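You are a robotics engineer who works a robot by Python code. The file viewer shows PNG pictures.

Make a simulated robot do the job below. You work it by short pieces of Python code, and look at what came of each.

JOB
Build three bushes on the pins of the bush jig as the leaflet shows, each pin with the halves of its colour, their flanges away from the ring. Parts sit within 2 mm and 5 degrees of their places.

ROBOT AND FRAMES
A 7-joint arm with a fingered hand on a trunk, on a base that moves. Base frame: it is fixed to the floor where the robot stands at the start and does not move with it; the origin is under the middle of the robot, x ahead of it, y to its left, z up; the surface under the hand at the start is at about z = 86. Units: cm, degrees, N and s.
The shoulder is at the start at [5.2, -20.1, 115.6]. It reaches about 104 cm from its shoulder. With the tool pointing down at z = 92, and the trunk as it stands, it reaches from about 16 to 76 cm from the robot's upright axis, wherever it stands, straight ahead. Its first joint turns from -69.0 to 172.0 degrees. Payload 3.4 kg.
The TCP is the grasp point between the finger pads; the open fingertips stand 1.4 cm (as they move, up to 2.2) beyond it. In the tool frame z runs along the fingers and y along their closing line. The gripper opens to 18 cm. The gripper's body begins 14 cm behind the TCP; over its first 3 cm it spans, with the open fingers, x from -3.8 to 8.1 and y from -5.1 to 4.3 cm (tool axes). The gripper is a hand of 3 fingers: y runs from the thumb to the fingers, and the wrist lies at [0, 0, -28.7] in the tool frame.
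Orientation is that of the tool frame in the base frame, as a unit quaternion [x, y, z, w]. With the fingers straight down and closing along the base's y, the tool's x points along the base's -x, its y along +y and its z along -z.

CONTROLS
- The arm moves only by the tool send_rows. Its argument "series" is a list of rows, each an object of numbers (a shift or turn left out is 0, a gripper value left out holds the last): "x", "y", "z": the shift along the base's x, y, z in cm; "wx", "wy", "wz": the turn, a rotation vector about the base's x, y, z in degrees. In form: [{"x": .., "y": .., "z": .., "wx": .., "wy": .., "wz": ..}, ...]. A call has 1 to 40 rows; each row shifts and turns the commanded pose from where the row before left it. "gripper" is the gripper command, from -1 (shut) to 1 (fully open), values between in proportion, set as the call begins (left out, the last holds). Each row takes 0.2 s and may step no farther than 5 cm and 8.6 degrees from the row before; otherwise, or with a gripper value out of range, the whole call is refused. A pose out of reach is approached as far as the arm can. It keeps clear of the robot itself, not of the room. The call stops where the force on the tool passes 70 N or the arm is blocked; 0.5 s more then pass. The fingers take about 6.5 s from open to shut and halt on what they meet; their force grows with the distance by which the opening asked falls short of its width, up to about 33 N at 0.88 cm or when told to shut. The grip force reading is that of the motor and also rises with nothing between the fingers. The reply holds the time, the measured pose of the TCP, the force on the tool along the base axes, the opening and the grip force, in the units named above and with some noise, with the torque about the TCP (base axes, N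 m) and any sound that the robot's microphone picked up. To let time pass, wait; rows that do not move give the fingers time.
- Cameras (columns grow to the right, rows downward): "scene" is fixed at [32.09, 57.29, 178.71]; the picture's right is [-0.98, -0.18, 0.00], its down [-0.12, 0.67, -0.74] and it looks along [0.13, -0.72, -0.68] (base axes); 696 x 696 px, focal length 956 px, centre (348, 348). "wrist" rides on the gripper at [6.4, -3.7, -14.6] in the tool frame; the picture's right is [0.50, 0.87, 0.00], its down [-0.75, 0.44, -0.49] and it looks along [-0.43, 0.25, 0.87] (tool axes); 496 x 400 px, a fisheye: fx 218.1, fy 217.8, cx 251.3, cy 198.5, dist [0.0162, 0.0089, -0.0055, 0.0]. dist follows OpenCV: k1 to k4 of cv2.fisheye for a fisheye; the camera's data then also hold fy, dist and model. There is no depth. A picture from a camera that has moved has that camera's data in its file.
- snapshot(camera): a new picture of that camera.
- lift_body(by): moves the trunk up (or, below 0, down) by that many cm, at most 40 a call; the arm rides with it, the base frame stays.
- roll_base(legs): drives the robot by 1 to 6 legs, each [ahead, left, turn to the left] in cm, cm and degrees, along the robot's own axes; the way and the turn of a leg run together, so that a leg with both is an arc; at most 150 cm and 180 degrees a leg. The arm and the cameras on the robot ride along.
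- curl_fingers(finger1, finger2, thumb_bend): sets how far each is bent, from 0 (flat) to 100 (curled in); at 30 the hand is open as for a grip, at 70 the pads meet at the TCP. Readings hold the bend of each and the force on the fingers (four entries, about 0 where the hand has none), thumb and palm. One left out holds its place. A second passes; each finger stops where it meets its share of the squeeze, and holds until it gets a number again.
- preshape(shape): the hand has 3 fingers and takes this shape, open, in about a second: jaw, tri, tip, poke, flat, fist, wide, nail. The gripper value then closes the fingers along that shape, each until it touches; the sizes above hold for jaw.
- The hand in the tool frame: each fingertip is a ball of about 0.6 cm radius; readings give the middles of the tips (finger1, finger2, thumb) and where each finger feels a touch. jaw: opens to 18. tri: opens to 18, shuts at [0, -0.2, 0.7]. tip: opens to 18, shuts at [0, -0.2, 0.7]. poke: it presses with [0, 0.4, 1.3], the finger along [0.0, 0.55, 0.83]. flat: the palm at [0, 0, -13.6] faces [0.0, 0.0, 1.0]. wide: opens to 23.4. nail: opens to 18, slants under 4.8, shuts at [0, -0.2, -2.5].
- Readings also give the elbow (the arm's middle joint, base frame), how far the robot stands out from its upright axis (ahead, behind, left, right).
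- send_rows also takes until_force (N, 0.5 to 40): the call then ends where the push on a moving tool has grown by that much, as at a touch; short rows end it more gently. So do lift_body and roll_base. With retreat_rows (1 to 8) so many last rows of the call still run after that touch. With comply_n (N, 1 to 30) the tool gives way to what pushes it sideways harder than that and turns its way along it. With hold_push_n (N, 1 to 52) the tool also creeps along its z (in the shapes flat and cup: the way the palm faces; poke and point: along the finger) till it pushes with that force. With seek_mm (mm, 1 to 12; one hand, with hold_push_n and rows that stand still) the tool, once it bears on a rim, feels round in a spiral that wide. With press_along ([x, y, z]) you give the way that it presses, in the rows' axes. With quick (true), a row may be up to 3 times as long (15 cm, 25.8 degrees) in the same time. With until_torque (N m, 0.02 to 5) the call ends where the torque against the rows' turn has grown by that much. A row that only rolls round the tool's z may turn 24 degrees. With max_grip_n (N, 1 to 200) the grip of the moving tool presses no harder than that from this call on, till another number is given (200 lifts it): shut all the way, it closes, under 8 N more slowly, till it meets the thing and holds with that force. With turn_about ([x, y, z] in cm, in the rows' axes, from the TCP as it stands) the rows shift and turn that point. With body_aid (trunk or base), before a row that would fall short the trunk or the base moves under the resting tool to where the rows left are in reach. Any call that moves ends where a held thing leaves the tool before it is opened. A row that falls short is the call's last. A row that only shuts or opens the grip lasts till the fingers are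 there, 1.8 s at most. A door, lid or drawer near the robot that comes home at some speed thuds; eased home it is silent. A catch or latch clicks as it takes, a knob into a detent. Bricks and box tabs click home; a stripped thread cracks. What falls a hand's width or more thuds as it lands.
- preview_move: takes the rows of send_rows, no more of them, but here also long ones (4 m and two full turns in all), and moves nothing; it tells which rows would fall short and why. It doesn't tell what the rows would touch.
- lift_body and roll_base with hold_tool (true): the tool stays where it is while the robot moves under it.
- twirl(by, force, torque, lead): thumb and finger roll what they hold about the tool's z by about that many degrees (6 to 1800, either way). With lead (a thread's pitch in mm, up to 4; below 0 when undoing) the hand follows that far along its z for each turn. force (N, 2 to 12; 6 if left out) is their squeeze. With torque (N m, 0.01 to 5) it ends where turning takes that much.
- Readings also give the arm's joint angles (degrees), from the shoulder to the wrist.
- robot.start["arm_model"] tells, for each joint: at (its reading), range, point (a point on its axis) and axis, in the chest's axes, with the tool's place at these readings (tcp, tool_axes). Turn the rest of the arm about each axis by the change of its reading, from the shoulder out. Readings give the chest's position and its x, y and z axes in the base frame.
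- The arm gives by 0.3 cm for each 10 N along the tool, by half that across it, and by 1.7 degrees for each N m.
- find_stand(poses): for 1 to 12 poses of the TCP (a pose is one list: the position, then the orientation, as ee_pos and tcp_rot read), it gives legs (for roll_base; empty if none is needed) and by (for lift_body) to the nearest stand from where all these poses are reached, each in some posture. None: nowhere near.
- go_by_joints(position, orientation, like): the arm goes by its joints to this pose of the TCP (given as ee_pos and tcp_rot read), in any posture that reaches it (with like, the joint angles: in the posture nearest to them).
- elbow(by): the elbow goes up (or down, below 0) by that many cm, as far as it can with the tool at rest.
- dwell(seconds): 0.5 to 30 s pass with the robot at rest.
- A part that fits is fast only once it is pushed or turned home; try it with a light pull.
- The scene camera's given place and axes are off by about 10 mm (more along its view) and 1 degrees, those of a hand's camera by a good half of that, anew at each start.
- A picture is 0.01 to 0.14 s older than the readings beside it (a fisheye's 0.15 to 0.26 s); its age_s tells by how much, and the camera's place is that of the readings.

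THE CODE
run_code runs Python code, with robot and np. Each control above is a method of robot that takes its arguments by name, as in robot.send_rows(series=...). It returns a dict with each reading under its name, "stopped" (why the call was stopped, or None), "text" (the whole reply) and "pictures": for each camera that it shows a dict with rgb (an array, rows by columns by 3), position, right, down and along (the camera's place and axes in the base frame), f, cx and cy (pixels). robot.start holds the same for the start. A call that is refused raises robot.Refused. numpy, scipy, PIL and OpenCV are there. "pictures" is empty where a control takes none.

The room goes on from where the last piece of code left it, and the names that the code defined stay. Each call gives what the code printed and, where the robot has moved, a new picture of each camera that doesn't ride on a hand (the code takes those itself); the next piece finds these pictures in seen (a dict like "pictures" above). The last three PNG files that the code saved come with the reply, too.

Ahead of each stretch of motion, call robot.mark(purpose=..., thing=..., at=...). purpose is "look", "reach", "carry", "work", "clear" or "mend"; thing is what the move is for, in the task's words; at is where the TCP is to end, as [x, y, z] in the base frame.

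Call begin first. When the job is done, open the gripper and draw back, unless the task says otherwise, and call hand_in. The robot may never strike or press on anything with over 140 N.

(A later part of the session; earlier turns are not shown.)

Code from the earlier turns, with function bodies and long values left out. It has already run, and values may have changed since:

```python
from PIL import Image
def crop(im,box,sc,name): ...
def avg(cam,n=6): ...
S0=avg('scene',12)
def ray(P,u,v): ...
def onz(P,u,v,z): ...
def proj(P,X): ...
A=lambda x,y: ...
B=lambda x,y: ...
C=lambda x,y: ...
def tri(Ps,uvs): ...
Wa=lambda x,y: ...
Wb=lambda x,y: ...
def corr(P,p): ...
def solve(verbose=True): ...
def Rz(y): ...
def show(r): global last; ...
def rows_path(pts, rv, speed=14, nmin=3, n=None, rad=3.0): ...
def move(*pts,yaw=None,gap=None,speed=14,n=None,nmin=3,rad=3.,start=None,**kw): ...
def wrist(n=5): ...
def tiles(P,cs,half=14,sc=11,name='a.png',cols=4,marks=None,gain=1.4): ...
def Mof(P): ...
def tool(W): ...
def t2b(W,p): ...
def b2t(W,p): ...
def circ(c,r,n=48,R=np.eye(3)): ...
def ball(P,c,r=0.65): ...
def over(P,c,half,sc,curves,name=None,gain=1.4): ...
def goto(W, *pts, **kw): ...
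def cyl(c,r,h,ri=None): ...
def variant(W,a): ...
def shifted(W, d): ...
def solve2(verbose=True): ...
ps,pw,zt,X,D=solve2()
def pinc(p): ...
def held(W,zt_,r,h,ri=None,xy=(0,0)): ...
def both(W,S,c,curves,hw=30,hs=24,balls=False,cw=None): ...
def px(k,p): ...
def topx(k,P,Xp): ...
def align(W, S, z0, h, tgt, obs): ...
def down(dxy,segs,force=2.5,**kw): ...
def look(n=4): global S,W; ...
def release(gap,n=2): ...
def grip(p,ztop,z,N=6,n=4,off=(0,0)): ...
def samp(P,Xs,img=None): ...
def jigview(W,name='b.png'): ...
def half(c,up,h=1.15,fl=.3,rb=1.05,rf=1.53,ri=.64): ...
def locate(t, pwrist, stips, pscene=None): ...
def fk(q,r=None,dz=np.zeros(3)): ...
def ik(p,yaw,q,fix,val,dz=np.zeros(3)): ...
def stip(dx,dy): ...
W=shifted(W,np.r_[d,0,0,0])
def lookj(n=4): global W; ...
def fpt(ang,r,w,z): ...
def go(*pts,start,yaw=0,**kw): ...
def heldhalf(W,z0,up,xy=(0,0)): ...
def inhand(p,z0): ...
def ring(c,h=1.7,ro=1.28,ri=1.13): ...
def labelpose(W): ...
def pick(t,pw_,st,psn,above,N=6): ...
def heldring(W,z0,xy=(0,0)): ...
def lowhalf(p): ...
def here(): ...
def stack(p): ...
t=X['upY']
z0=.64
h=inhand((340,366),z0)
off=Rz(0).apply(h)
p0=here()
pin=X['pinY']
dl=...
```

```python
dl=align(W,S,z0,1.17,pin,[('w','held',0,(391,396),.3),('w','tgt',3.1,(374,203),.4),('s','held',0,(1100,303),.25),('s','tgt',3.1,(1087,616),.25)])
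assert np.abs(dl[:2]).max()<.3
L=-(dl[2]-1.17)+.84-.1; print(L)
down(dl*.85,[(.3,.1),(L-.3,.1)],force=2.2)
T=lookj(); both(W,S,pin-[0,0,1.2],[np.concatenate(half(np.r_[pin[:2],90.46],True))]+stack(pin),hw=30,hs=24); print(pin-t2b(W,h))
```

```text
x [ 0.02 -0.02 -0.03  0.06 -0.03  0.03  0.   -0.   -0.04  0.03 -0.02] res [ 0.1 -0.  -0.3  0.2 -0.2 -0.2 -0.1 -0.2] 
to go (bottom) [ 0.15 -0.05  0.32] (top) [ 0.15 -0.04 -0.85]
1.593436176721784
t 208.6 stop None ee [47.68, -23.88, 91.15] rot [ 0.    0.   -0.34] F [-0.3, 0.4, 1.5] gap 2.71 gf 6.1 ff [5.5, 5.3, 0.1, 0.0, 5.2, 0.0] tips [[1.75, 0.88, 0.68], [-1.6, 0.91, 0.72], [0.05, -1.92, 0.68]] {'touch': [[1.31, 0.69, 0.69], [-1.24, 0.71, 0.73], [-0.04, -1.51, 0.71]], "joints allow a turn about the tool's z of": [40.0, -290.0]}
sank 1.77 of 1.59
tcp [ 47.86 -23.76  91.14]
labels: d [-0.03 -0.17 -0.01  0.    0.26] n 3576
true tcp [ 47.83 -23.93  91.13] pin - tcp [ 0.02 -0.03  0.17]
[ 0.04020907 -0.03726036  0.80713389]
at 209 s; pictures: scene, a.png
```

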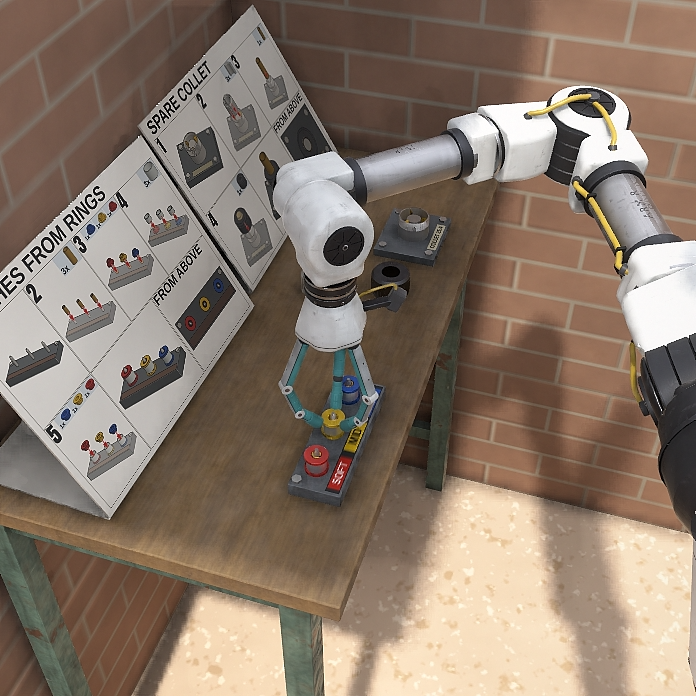

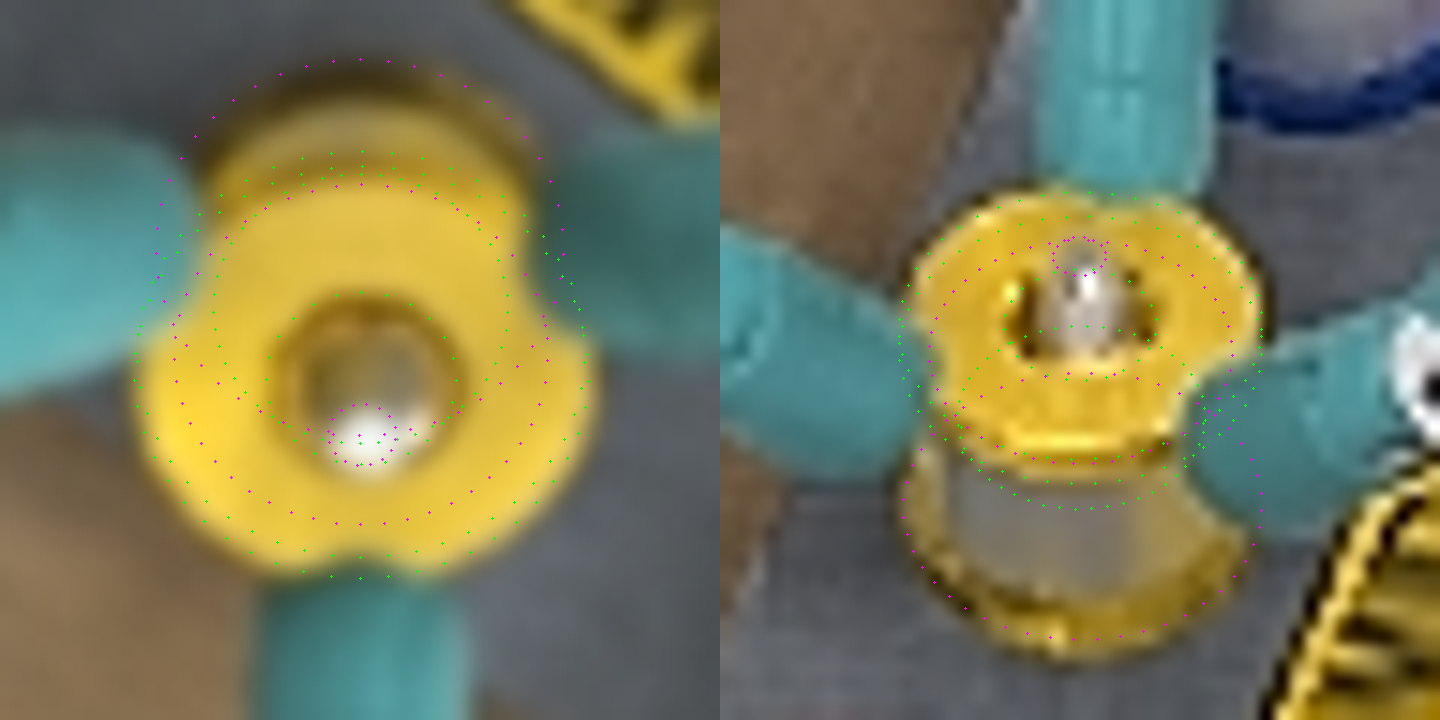

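```python
robot.mark(purpose='clear',thing='finished bushes',at=[pin[0],pin[1],103])
release(4.1); p0=here()
go([p0[0],p0[1],103],n=10,start=p0,yaw=0)
T=lookj(8)
ims=[]
for P,p,hh in ((W,pw,20),(S,ps,20)):
    for k in('pinR','pinY','pinB'):
        c=np.r_[X[k][:2],90.46]; Q=corr(P,p)
        ims.append(over(Q,proj(Q,c-[0,0,.9]),hh,11,[np.r_[circ(c,1.53),circ(c,.64,24)],np.r_[circ(np.r_[c[:2],88.1],1.53),circ(X[k],.22,12)]],gain=1.25))
im=Image.new('RGB',(1320,880))
for i,a in enumerate(ims): im.paste(a,(440*(i%3),440*(i//3)))
im.save('a.png')
crop(np.clip(np.abs(S['rgb']-S0['rgb'])*3,0,255),(0,0,696,696),1.3,'b.png')
```

```text
t 210.1 stop None ee [47.93, -23.72, 91.03] rot [ 0.    0.   -0.34] F [0.6, -1.0, -0.2] gap 4.19 gf 0.1 ff [0.0, 0.0, 0.1, 0.0, 0.1, 0.1] tips [[2.24, 1.25, 0.66], [-2.3, 1.33, 0.65], [-0.07, -2.67, 0.72]] {'mean force': [0.1, 0.07, 0.74], "joints allow a turn about the tool's z of": [40.0, -290.0]}
t 212.5 stop None ee [47.94, -23.74, 102.98] rot [ 0.    0.   -0.34] F [0.8, -0.2, 0.0] gap 4.2 gf 0.0 ff [0.0, 0.0, 0.0, 0.1, 0.0, 0.1] tips [[2.24, 1.25, 0.66], [-2.3, 1.33, 0.65], [-0.07, -2.67, 0.72]] {"joints allow a turn about the tool's z of": [50.0, -290.0]}
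tcp [ 48.05 -23.66 103.04]
labels: d [-0.22 -0.08 -0.25  0.02 -0.1 ] n 5652
true tcp [ 47.83 -23.74 102.79] pin - tcp [  0.02  -0.22 -11.49]
at 212 s; pictures: scene, a.png, b.png
```

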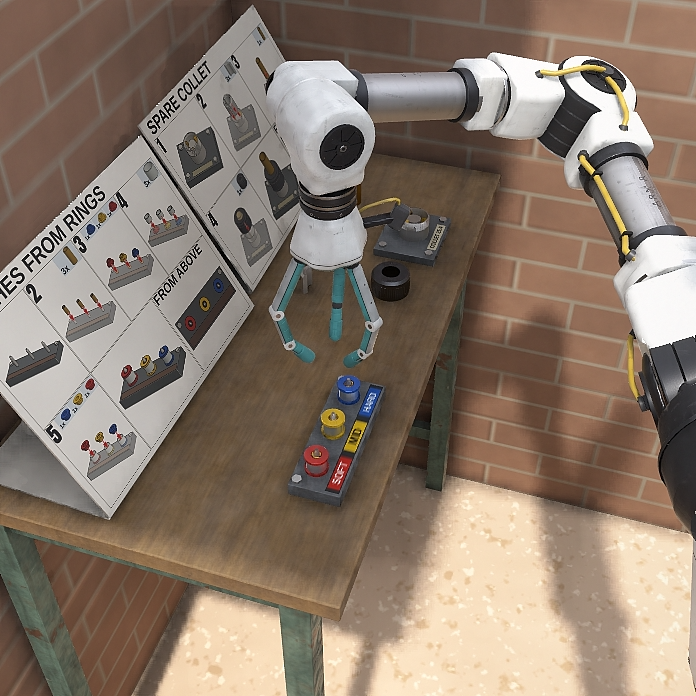

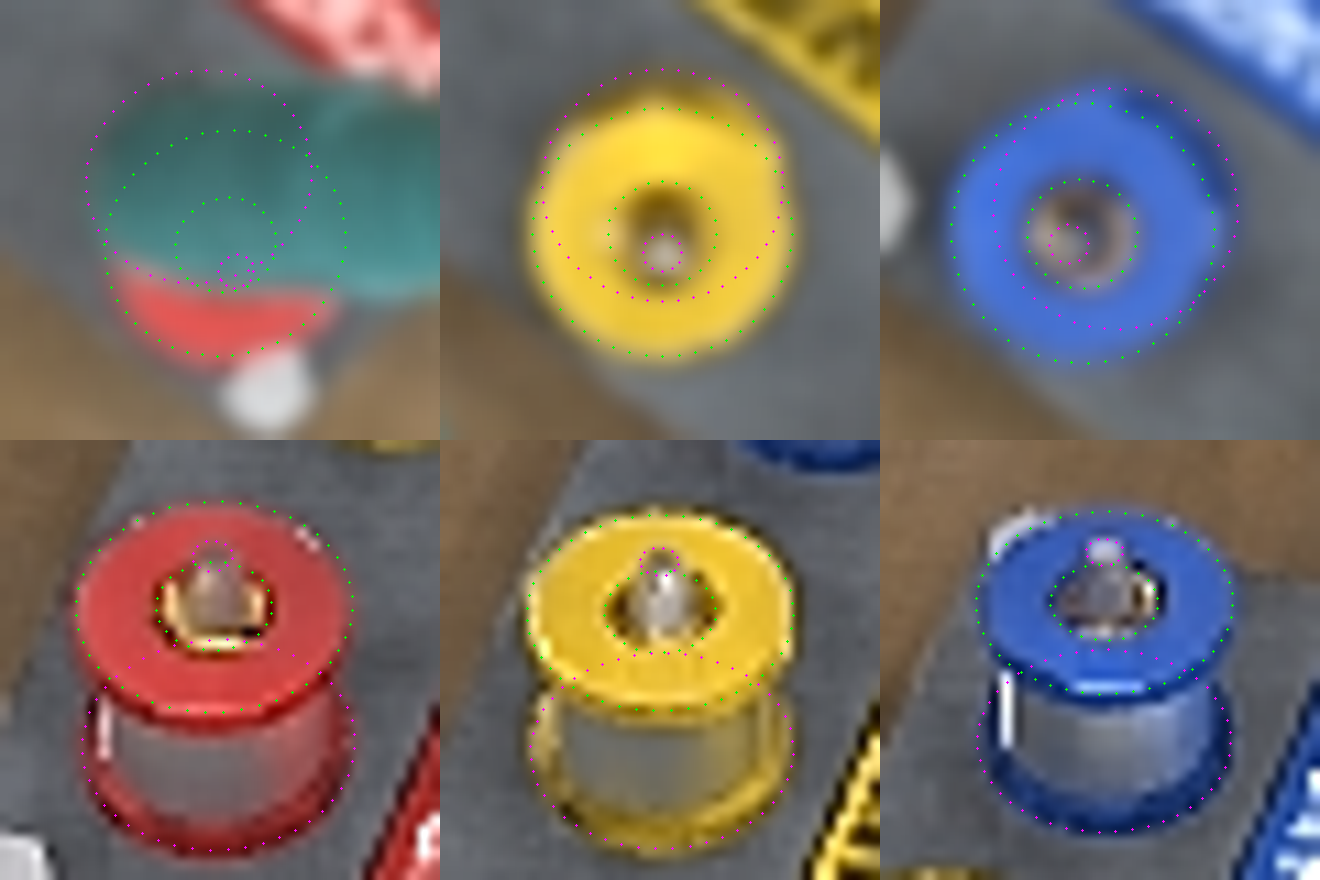

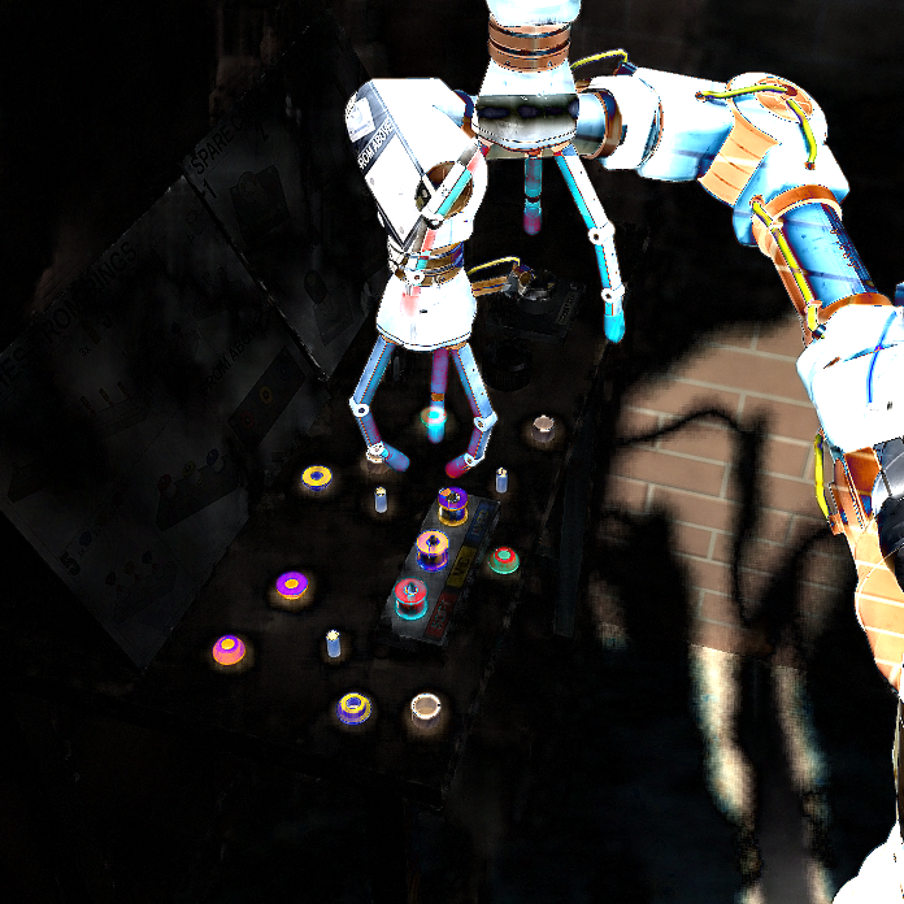

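Request:
hand_in()

```text
Handed in.
```

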